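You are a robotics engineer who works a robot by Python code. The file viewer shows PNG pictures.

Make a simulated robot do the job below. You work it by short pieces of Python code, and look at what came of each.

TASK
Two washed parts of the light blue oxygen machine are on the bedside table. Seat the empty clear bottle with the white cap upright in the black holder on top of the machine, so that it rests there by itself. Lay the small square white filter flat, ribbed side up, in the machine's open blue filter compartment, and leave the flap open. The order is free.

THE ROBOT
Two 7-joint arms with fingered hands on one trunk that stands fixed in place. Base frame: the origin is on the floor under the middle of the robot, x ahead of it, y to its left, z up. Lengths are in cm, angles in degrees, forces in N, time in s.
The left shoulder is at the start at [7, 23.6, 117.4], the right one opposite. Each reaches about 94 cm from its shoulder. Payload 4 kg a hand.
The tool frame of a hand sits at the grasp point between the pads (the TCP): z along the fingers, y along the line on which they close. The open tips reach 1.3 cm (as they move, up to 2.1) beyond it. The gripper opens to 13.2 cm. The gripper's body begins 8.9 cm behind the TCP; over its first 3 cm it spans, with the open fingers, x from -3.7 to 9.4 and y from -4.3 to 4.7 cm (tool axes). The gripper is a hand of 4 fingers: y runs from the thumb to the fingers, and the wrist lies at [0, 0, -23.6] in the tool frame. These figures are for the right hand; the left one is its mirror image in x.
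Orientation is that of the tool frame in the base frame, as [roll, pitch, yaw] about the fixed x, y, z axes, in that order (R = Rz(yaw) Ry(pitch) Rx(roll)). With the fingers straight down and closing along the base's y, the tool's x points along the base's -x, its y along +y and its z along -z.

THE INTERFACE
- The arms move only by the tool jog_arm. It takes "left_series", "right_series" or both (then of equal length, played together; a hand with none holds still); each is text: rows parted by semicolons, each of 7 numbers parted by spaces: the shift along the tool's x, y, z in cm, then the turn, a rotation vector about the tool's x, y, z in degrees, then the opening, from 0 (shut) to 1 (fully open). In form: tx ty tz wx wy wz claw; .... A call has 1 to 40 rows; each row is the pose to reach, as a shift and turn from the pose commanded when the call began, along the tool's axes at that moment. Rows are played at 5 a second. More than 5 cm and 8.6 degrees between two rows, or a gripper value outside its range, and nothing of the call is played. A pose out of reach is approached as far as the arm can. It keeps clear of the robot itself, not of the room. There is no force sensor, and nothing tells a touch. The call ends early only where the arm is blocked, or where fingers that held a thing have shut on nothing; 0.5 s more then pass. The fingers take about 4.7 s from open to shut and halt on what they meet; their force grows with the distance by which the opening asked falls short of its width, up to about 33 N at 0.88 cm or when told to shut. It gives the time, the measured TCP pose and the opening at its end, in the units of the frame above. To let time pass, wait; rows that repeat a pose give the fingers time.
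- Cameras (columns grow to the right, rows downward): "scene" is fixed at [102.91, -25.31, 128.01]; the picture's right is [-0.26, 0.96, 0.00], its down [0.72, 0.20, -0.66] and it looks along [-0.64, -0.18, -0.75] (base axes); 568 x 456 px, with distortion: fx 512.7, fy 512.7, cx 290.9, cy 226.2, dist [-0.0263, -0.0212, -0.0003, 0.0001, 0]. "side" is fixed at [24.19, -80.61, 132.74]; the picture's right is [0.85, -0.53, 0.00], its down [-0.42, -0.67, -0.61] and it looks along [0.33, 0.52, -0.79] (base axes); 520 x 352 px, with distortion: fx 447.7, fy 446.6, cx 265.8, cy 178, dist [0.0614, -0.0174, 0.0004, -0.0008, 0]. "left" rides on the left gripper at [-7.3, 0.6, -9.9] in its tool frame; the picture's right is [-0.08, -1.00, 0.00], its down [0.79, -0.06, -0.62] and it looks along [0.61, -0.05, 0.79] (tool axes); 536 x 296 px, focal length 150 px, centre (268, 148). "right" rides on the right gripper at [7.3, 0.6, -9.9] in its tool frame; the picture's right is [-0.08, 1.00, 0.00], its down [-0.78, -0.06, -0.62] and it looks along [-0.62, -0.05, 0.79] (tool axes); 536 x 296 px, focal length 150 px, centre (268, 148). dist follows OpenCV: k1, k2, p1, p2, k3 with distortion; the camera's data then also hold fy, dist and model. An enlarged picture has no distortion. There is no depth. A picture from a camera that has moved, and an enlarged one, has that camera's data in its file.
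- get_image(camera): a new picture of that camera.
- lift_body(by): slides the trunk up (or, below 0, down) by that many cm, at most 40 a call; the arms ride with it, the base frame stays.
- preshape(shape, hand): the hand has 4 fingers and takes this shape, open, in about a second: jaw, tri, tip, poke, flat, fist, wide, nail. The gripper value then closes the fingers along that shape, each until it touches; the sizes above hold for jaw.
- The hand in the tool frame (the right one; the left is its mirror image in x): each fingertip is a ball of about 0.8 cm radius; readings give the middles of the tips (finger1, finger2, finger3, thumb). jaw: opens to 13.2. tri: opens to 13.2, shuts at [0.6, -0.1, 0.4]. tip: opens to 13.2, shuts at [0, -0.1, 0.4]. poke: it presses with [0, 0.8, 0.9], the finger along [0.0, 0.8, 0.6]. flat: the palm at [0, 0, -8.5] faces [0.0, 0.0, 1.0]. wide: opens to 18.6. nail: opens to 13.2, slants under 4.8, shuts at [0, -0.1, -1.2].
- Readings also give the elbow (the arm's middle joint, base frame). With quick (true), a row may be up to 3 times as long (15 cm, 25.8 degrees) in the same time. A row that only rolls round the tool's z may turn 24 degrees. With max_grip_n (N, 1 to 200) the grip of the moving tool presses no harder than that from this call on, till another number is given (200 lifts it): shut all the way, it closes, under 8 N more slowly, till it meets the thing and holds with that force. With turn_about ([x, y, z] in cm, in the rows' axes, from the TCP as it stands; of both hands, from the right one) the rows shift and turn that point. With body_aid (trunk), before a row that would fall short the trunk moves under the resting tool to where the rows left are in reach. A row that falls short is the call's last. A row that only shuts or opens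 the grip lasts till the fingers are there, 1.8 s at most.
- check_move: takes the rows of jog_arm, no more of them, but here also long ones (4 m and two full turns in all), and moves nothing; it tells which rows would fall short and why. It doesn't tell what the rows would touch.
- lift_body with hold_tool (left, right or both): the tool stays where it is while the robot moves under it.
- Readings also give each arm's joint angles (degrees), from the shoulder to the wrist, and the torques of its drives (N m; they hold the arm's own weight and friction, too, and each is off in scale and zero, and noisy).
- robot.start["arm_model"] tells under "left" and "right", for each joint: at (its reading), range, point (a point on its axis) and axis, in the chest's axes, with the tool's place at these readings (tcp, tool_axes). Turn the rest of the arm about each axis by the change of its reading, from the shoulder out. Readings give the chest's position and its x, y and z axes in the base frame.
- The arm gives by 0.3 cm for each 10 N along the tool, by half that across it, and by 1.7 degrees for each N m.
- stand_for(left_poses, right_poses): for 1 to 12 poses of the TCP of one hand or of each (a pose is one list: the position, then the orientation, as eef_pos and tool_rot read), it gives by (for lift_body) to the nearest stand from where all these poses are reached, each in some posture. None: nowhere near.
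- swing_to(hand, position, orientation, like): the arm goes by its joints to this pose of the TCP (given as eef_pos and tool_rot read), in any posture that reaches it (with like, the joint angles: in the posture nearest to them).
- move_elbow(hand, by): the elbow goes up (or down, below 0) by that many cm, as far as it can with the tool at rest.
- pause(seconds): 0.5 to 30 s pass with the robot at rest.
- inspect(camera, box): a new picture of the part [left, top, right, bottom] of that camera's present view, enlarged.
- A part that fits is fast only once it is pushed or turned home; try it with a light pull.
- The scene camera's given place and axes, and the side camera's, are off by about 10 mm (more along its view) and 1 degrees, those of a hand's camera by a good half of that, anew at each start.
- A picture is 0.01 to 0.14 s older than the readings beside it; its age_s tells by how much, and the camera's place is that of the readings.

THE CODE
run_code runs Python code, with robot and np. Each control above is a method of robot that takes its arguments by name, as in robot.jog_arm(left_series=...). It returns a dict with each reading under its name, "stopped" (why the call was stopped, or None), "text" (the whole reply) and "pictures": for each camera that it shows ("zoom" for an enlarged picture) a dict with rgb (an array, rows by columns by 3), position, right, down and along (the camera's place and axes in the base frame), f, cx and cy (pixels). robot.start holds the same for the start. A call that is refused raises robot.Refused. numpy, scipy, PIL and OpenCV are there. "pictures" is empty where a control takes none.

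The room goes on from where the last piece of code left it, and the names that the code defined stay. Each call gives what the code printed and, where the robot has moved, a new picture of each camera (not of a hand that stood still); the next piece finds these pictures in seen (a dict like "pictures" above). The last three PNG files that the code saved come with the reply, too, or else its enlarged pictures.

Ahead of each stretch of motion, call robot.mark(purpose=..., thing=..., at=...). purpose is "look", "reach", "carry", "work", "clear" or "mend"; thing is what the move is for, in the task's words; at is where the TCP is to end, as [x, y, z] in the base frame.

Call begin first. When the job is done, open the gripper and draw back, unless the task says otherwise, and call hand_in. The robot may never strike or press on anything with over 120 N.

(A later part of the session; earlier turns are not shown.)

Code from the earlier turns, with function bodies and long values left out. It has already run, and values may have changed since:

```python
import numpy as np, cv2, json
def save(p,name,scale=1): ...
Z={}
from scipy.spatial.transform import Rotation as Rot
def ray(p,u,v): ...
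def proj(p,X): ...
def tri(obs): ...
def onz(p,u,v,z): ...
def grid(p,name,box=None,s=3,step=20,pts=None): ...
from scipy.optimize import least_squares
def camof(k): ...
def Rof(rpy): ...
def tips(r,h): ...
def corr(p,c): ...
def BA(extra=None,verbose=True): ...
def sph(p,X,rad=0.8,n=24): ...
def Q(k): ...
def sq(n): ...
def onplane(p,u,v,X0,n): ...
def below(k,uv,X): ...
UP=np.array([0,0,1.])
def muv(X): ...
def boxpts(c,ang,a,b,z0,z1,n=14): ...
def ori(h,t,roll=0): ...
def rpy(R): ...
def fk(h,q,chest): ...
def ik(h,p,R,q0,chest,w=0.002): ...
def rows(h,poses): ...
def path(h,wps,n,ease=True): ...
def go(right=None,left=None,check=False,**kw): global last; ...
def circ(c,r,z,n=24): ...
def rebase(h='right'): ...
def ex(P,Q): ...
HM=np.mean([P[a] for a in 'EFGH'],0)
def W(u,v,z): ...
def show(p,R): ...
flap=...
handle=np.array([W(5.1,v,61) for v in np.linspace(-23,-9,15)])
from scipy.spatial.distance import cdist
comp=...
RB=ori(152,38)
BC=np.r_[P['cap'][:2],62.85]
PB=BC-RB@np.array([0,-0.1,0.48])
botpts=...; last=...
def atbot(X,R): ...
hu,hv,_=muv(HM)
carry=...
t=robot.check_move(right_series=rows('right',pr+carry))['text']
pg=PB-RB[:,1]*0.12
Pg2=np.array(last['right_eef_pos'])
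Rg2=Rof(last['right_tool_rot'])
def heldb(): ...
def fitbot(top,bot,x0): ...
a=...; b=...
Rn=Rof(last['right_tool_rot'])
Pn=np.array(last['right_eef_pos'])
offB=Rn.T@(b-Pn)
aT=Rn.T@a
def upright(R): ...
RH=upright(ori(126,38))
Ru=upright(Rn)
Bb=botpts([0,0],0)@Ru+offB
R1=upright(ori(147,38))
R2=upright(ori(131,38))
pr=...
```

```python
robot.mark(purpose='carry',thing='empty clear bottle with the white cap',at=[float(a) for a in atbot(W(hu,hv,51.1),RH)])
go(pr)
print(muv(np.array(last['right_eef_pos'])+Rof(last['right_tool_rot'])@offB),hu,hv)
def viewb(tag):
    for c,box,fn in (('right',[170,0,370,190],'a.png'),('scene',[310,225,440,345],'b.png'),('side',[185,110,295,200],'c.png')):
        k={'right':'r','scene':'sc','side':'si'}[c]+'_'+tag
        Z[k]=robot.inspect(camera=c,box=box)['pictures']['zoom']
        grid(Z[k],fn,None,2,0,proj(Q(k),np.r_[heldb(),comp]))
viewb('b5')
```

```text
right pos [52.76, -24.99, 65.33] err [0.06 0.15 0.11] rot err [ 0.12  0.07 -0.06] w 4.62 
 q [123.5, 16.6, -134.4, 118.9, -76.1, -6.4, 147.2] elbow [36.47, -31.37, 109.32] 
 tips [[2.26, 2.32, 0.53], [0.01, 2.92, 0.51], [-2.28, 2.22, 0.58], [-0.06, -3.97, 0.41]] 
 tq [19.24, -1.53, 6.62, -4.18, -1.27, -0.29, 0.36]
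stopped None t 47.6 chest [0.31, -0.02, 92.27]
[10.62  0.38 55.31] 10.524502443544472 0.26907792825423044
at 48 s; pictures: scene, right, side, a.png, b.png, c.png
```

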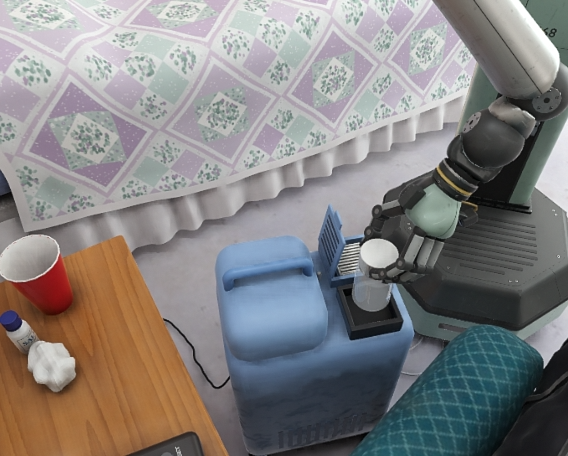

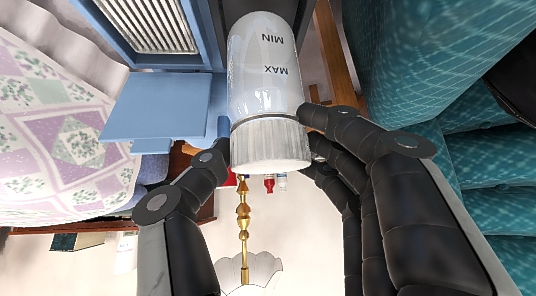

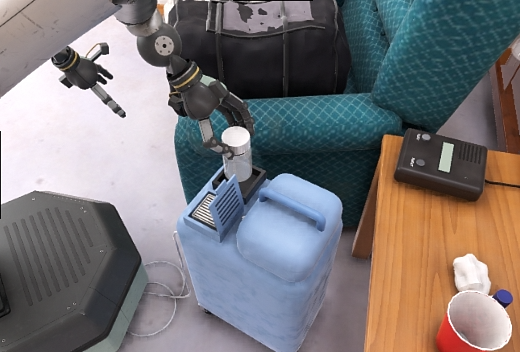

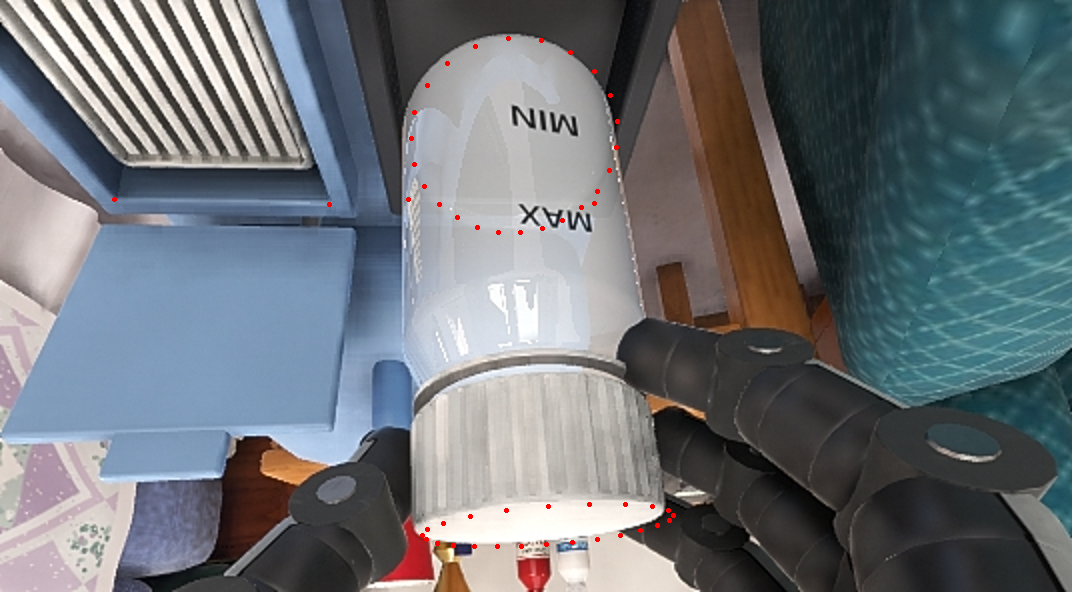

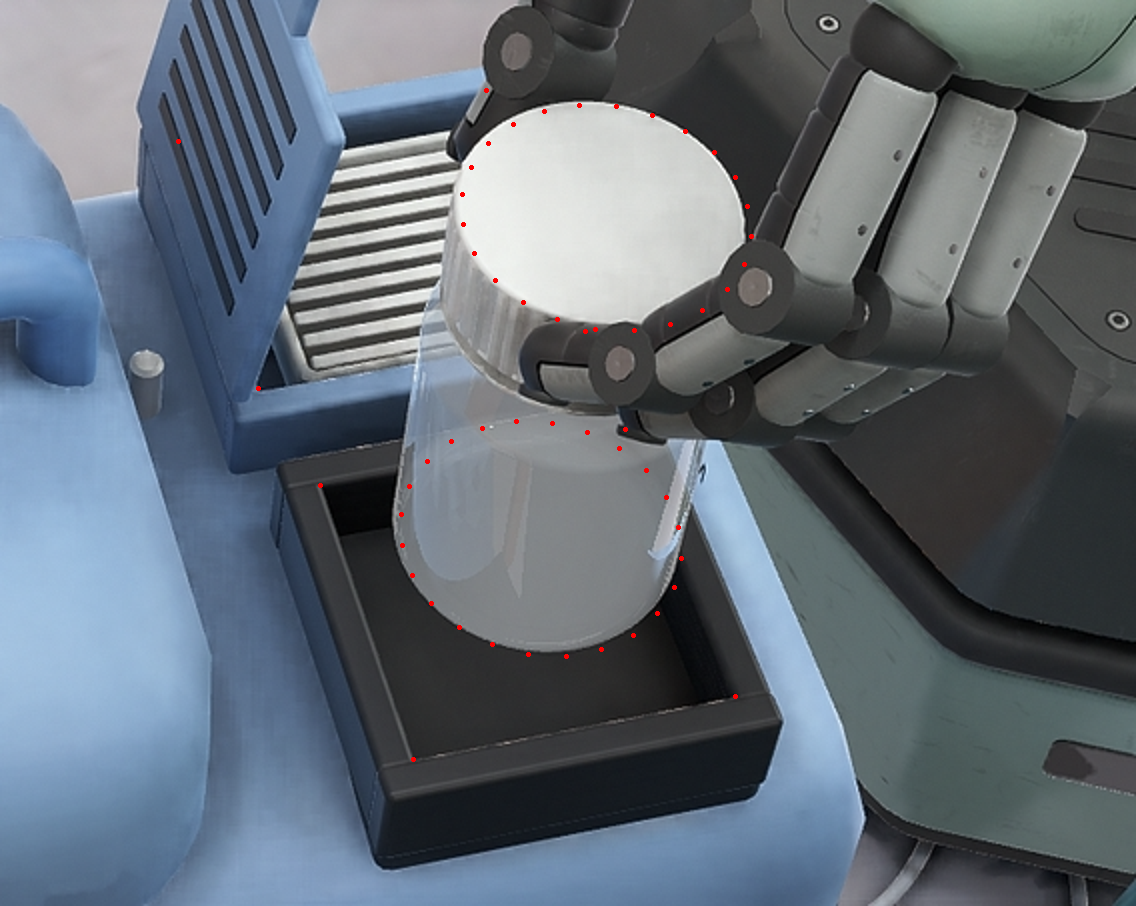

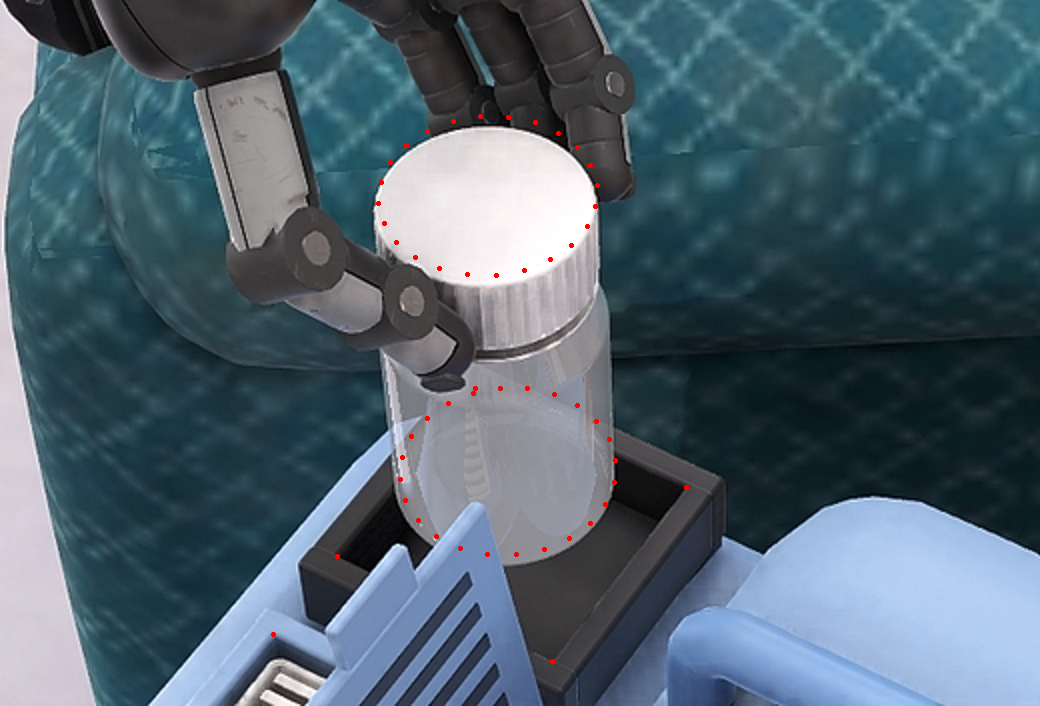

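```python
ps=atbot(W(hu+0.1,hv,51.02),RH)
go(path('right',[(ps,RH,0)],8))
print(muv(np.array(last['right_eef_pos'])+Rof(last['right_tool_rot'])@offB))
viewb('b6')
for y in (-4,-5,-5.5):
    F=ps+np.array([[0,y,0.45],[0,y-1.1,-1.6],[0,-5.8,-5]])@RH.T
    print(y,np.array([muv(x) for x in F]).tolist(),cdist(F,flap).min(1))
```

```text
right pos [52.92, -25.11, 61.36] err [ 0.13 -0.02  0.32] rot err [-0.22 -0.13  0.02] w 4.62 
 q [118.2, 14.7, -136.9, 116.6, -74.0, -10.8, 148.8] elbow [38.08, -30.26, 106.57] 
 tips [[2.26, 2.32, 0.53], [0.01, 2.92, 0.51], [-2.33, 2.07, 0.48], [-0.06, -3.97, 0.41]] 
 tq [16.35, -2.09, 5.6, -2.72, -0.29, 0.21, 0.42]
stopped None t 49.5 chest [0.14, 0.05, 92.43]
[10.77  0.17 51.34]
-4 [[7.032774195384794, -0.5290218459865104, 60.61532029566052], [5.738071594541111, 0.4708765206545522, 62.26954169310318], [4.701256323557804, 2.3047875285093995, 65.02848796099688]] [3.7  3.7  5.66]
-5 [[6.045131012151497, -0.6851446744128958, 60.601659949509944], [4.750428411307817, 0.31475369222816973, 62.255881346952606], [4.701256323557804, 2.3047875285093995, 65.02848796099688]] [3.01 3.38 5.66]
-5.5 [[5.551309420534852, -0.7632060886260901, 60.59482977643466], [4.2566068196911715, 0.23669227801497544, 62.24905117387732], [4.701256323557804, 2.3047875285093995, 65.02848796099688]] [2.73 3.32 5.66]
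at 49 s; pictures: scene, right, side, a.png, b.png, c.png
```

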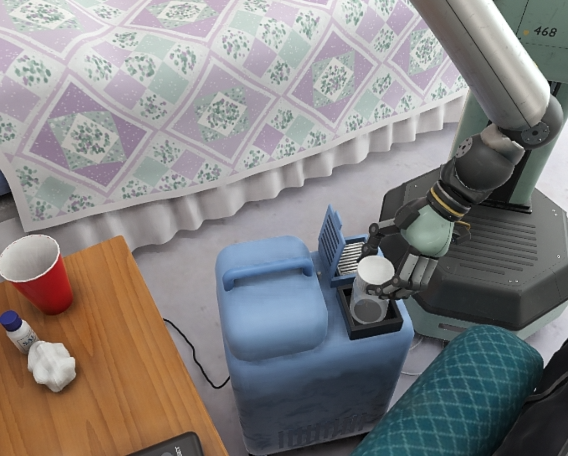

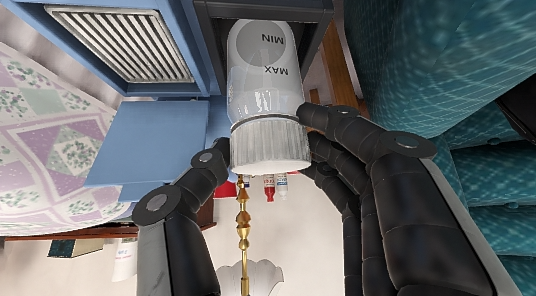

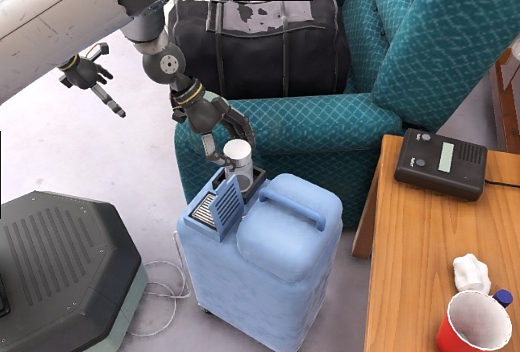

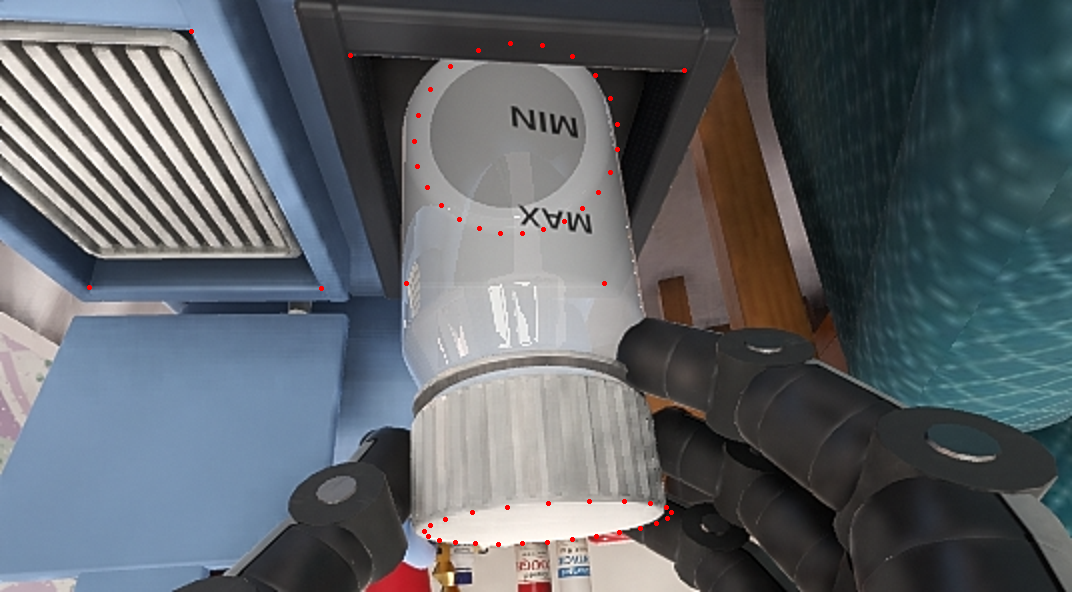

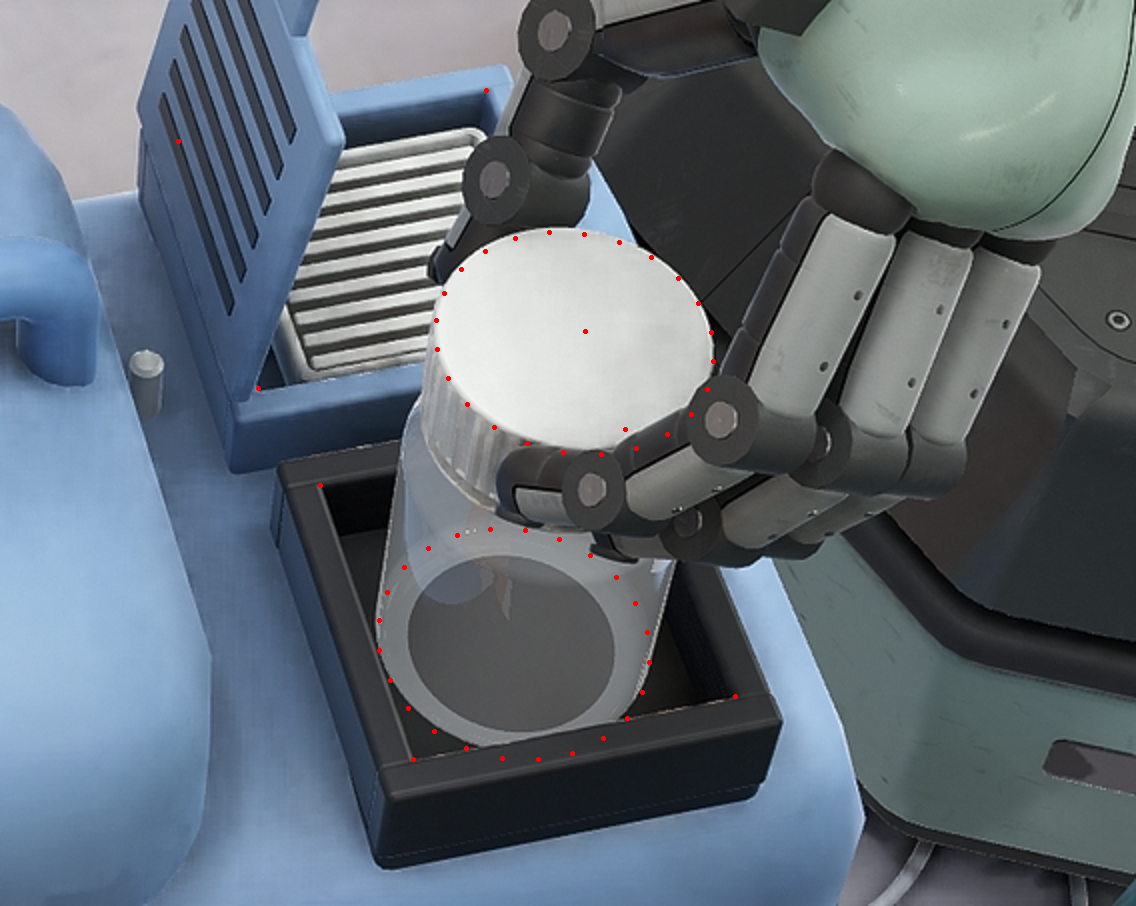

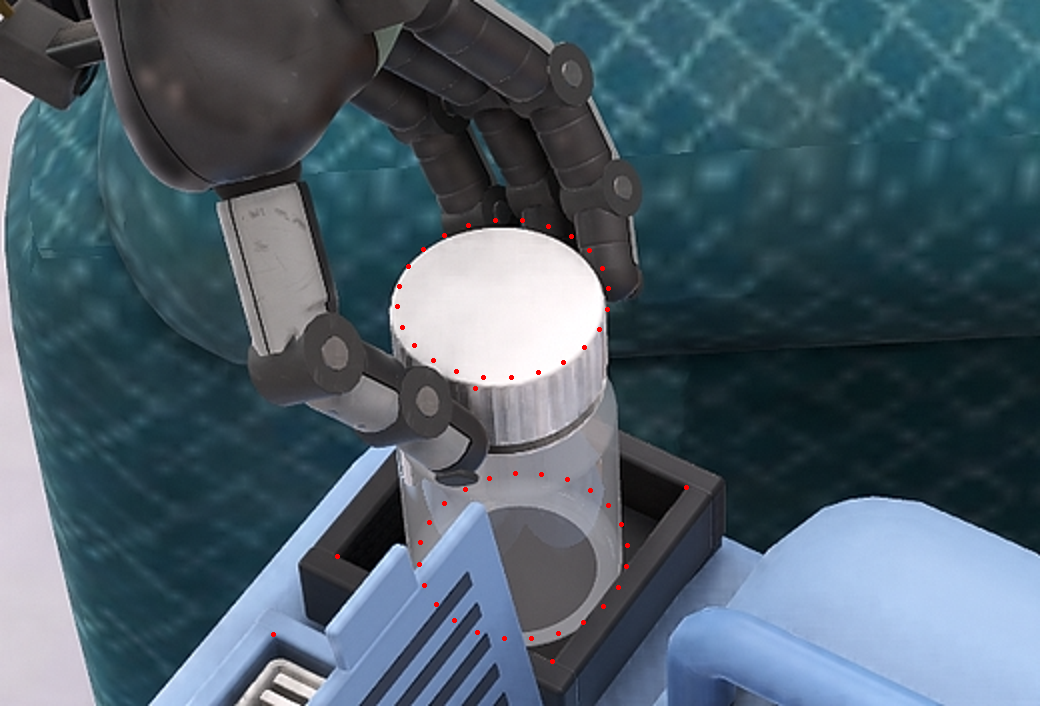

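```python
pe=ps-RH[:,2]*13+np.array([-1,-1.5,0])
out=[(ps+UP*0.1,RH,0.66)]
t=robot.check_move(right_series=rows('right',out+[(ps-RH[:,2]*6,RH,0.66),(pe,RH,0.8)]))['text'];print(t)
if 'short' not in t:
    robot.mark(purpose='clear',thing='empty clear bottle with the white cap',at=[float(a) for a in pe])
    go([(ps,RH,0.66)])
    ft=np.array(last['right_fingertips'])
    if ft[:3,1].min()>3.7 and ft[3,1]<-4.7:
        go(path('right',[(ps-RH[:,2]*6,RH,0.68),(pe,RH,0.85)],9))
    for c,box in (('scene',[290,195,440,345]),('side',[175,125,295,255]),('right',[150,0,350,150])):
        Z[{'right':'r','scene':'sc','side':'si'}[c]+'_end']=robot.inspect(camera=c,box=box)['pictures']['zoom']
```

```text
every row is in reach
right fingertips at the last pose, as now bent (base frame): [[48.2, -17.9, 69.9], [49.8, -19.1, 71.3], [50.3, -21.1, 72.6], [44.2, -23.0, 71.3]]
right pos [52.89, -25.13, 61.08] err [ 0.1  -0.04  0.04] rot err [ 0.02 -0.03 -0.06] w 8.84 
 q [118.1, 14.7, -137.0, 116.4, -73.9, -10.8, 148.6] elbow [38.12, -30.4, 106.48] 
 tips [[2.29, 5.14, 0.49], [-0.03, 5.16, 0.54], [-2.32, 5.09, 0.55], [-0.08, -5.66, 0.36]] 
 tq [19.5, -1.86, 6.09, -3.51, -1.16, -0.26, 0.44]
stopped None t 51.4 chest [0.19, 0.03, 92.41]
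right pos [47.46, -20.61, 71.63] err [ 0.22 -0.04  0.01] rot err [ 0.02 -0.03 -0.06] w 10.91 
 q [136.8, 9.2, -130.1, 128.7, -74.0, 7.6, 157.5] elbow [32.5, -26.53, 116.18] 
 tips [[2.3, 6.42, 0.63], [-0.01, 6.27, 0.58], [-2.29, 6.33, 0.57], [-0.01, -6.44, 0.43]] 
 tq [16.85, 0.3, 5.83, -4.27, -1.38, -0.1, 0.44]
stopped None t 53.7 chest [0.05, -0.01, 92.4]
at 54 s; pictures: scene, right, side, 116_zoom.png, 117_zoom.png, 118_zoom.png
```

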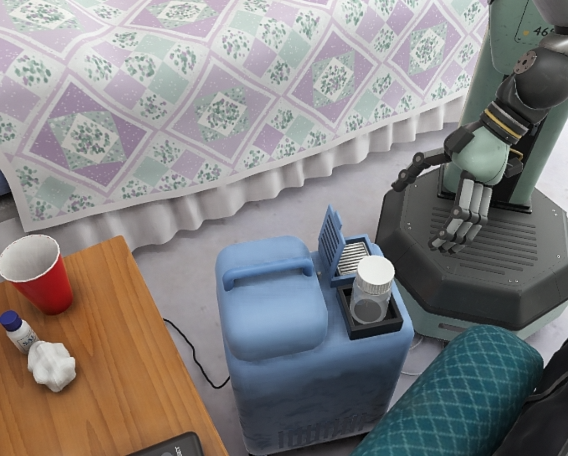

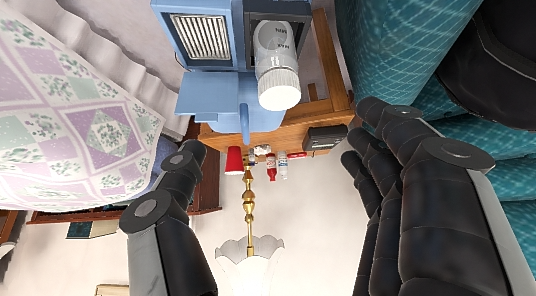

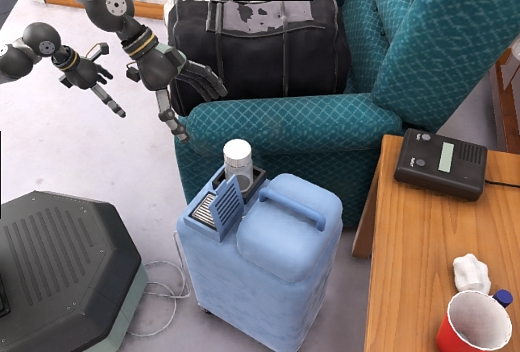

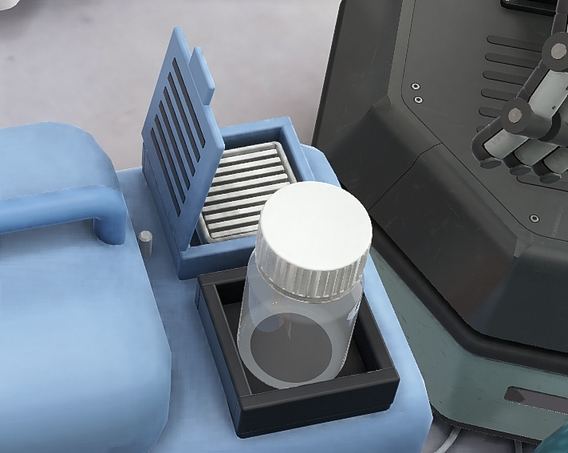

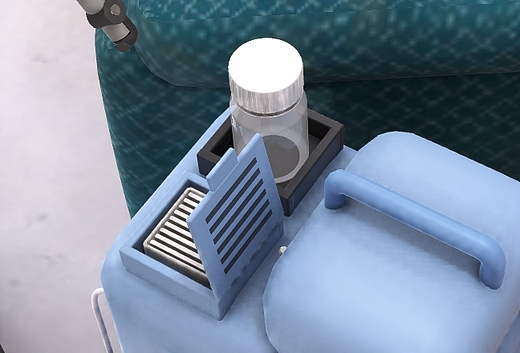

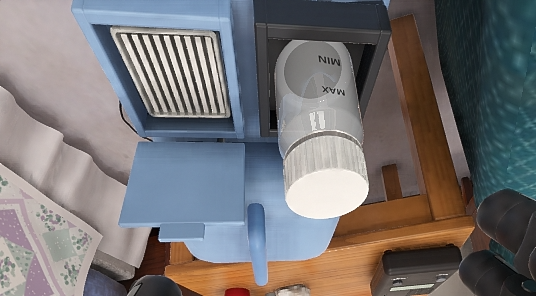

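```python
X,e=tri([(Q('sc_end'),316,225),(Q('si_end'),266,66),(Q('r_end'),327,194)]);print('cap top',muv(X),e,'expected',hu,hv,51.12+11.56)
for o in ([('sc_m2',276,145),('si_end',147,244),('r_end',114,31)],[('sc_m2',309,221),('r_end',212,36)],[('sc_m2',208,240),('r_end',229,116)]):
    X,e=tri([(Q(k),u,v) for k,u,v in o]);print('filter corner',muv(X),e)
```

```text
cap top [10.52  0.26 62.62] [0.08, 0.07, 0.05] expected 10.524502443544472 0.26907792825423044 62.68
filter corner [-2.8   3.34 52.63] [0.03, 0.05, 0.05]
filter corner [ 3.29  3.48 52.75] [0.03, 0.03]
filter corner [ 3.44 -2.72 52.73] [0.06, 0.06]
at 54 s; pictures: none, as the robot has not moved
```

Request:
hand_in()

```text
Handed in.
```

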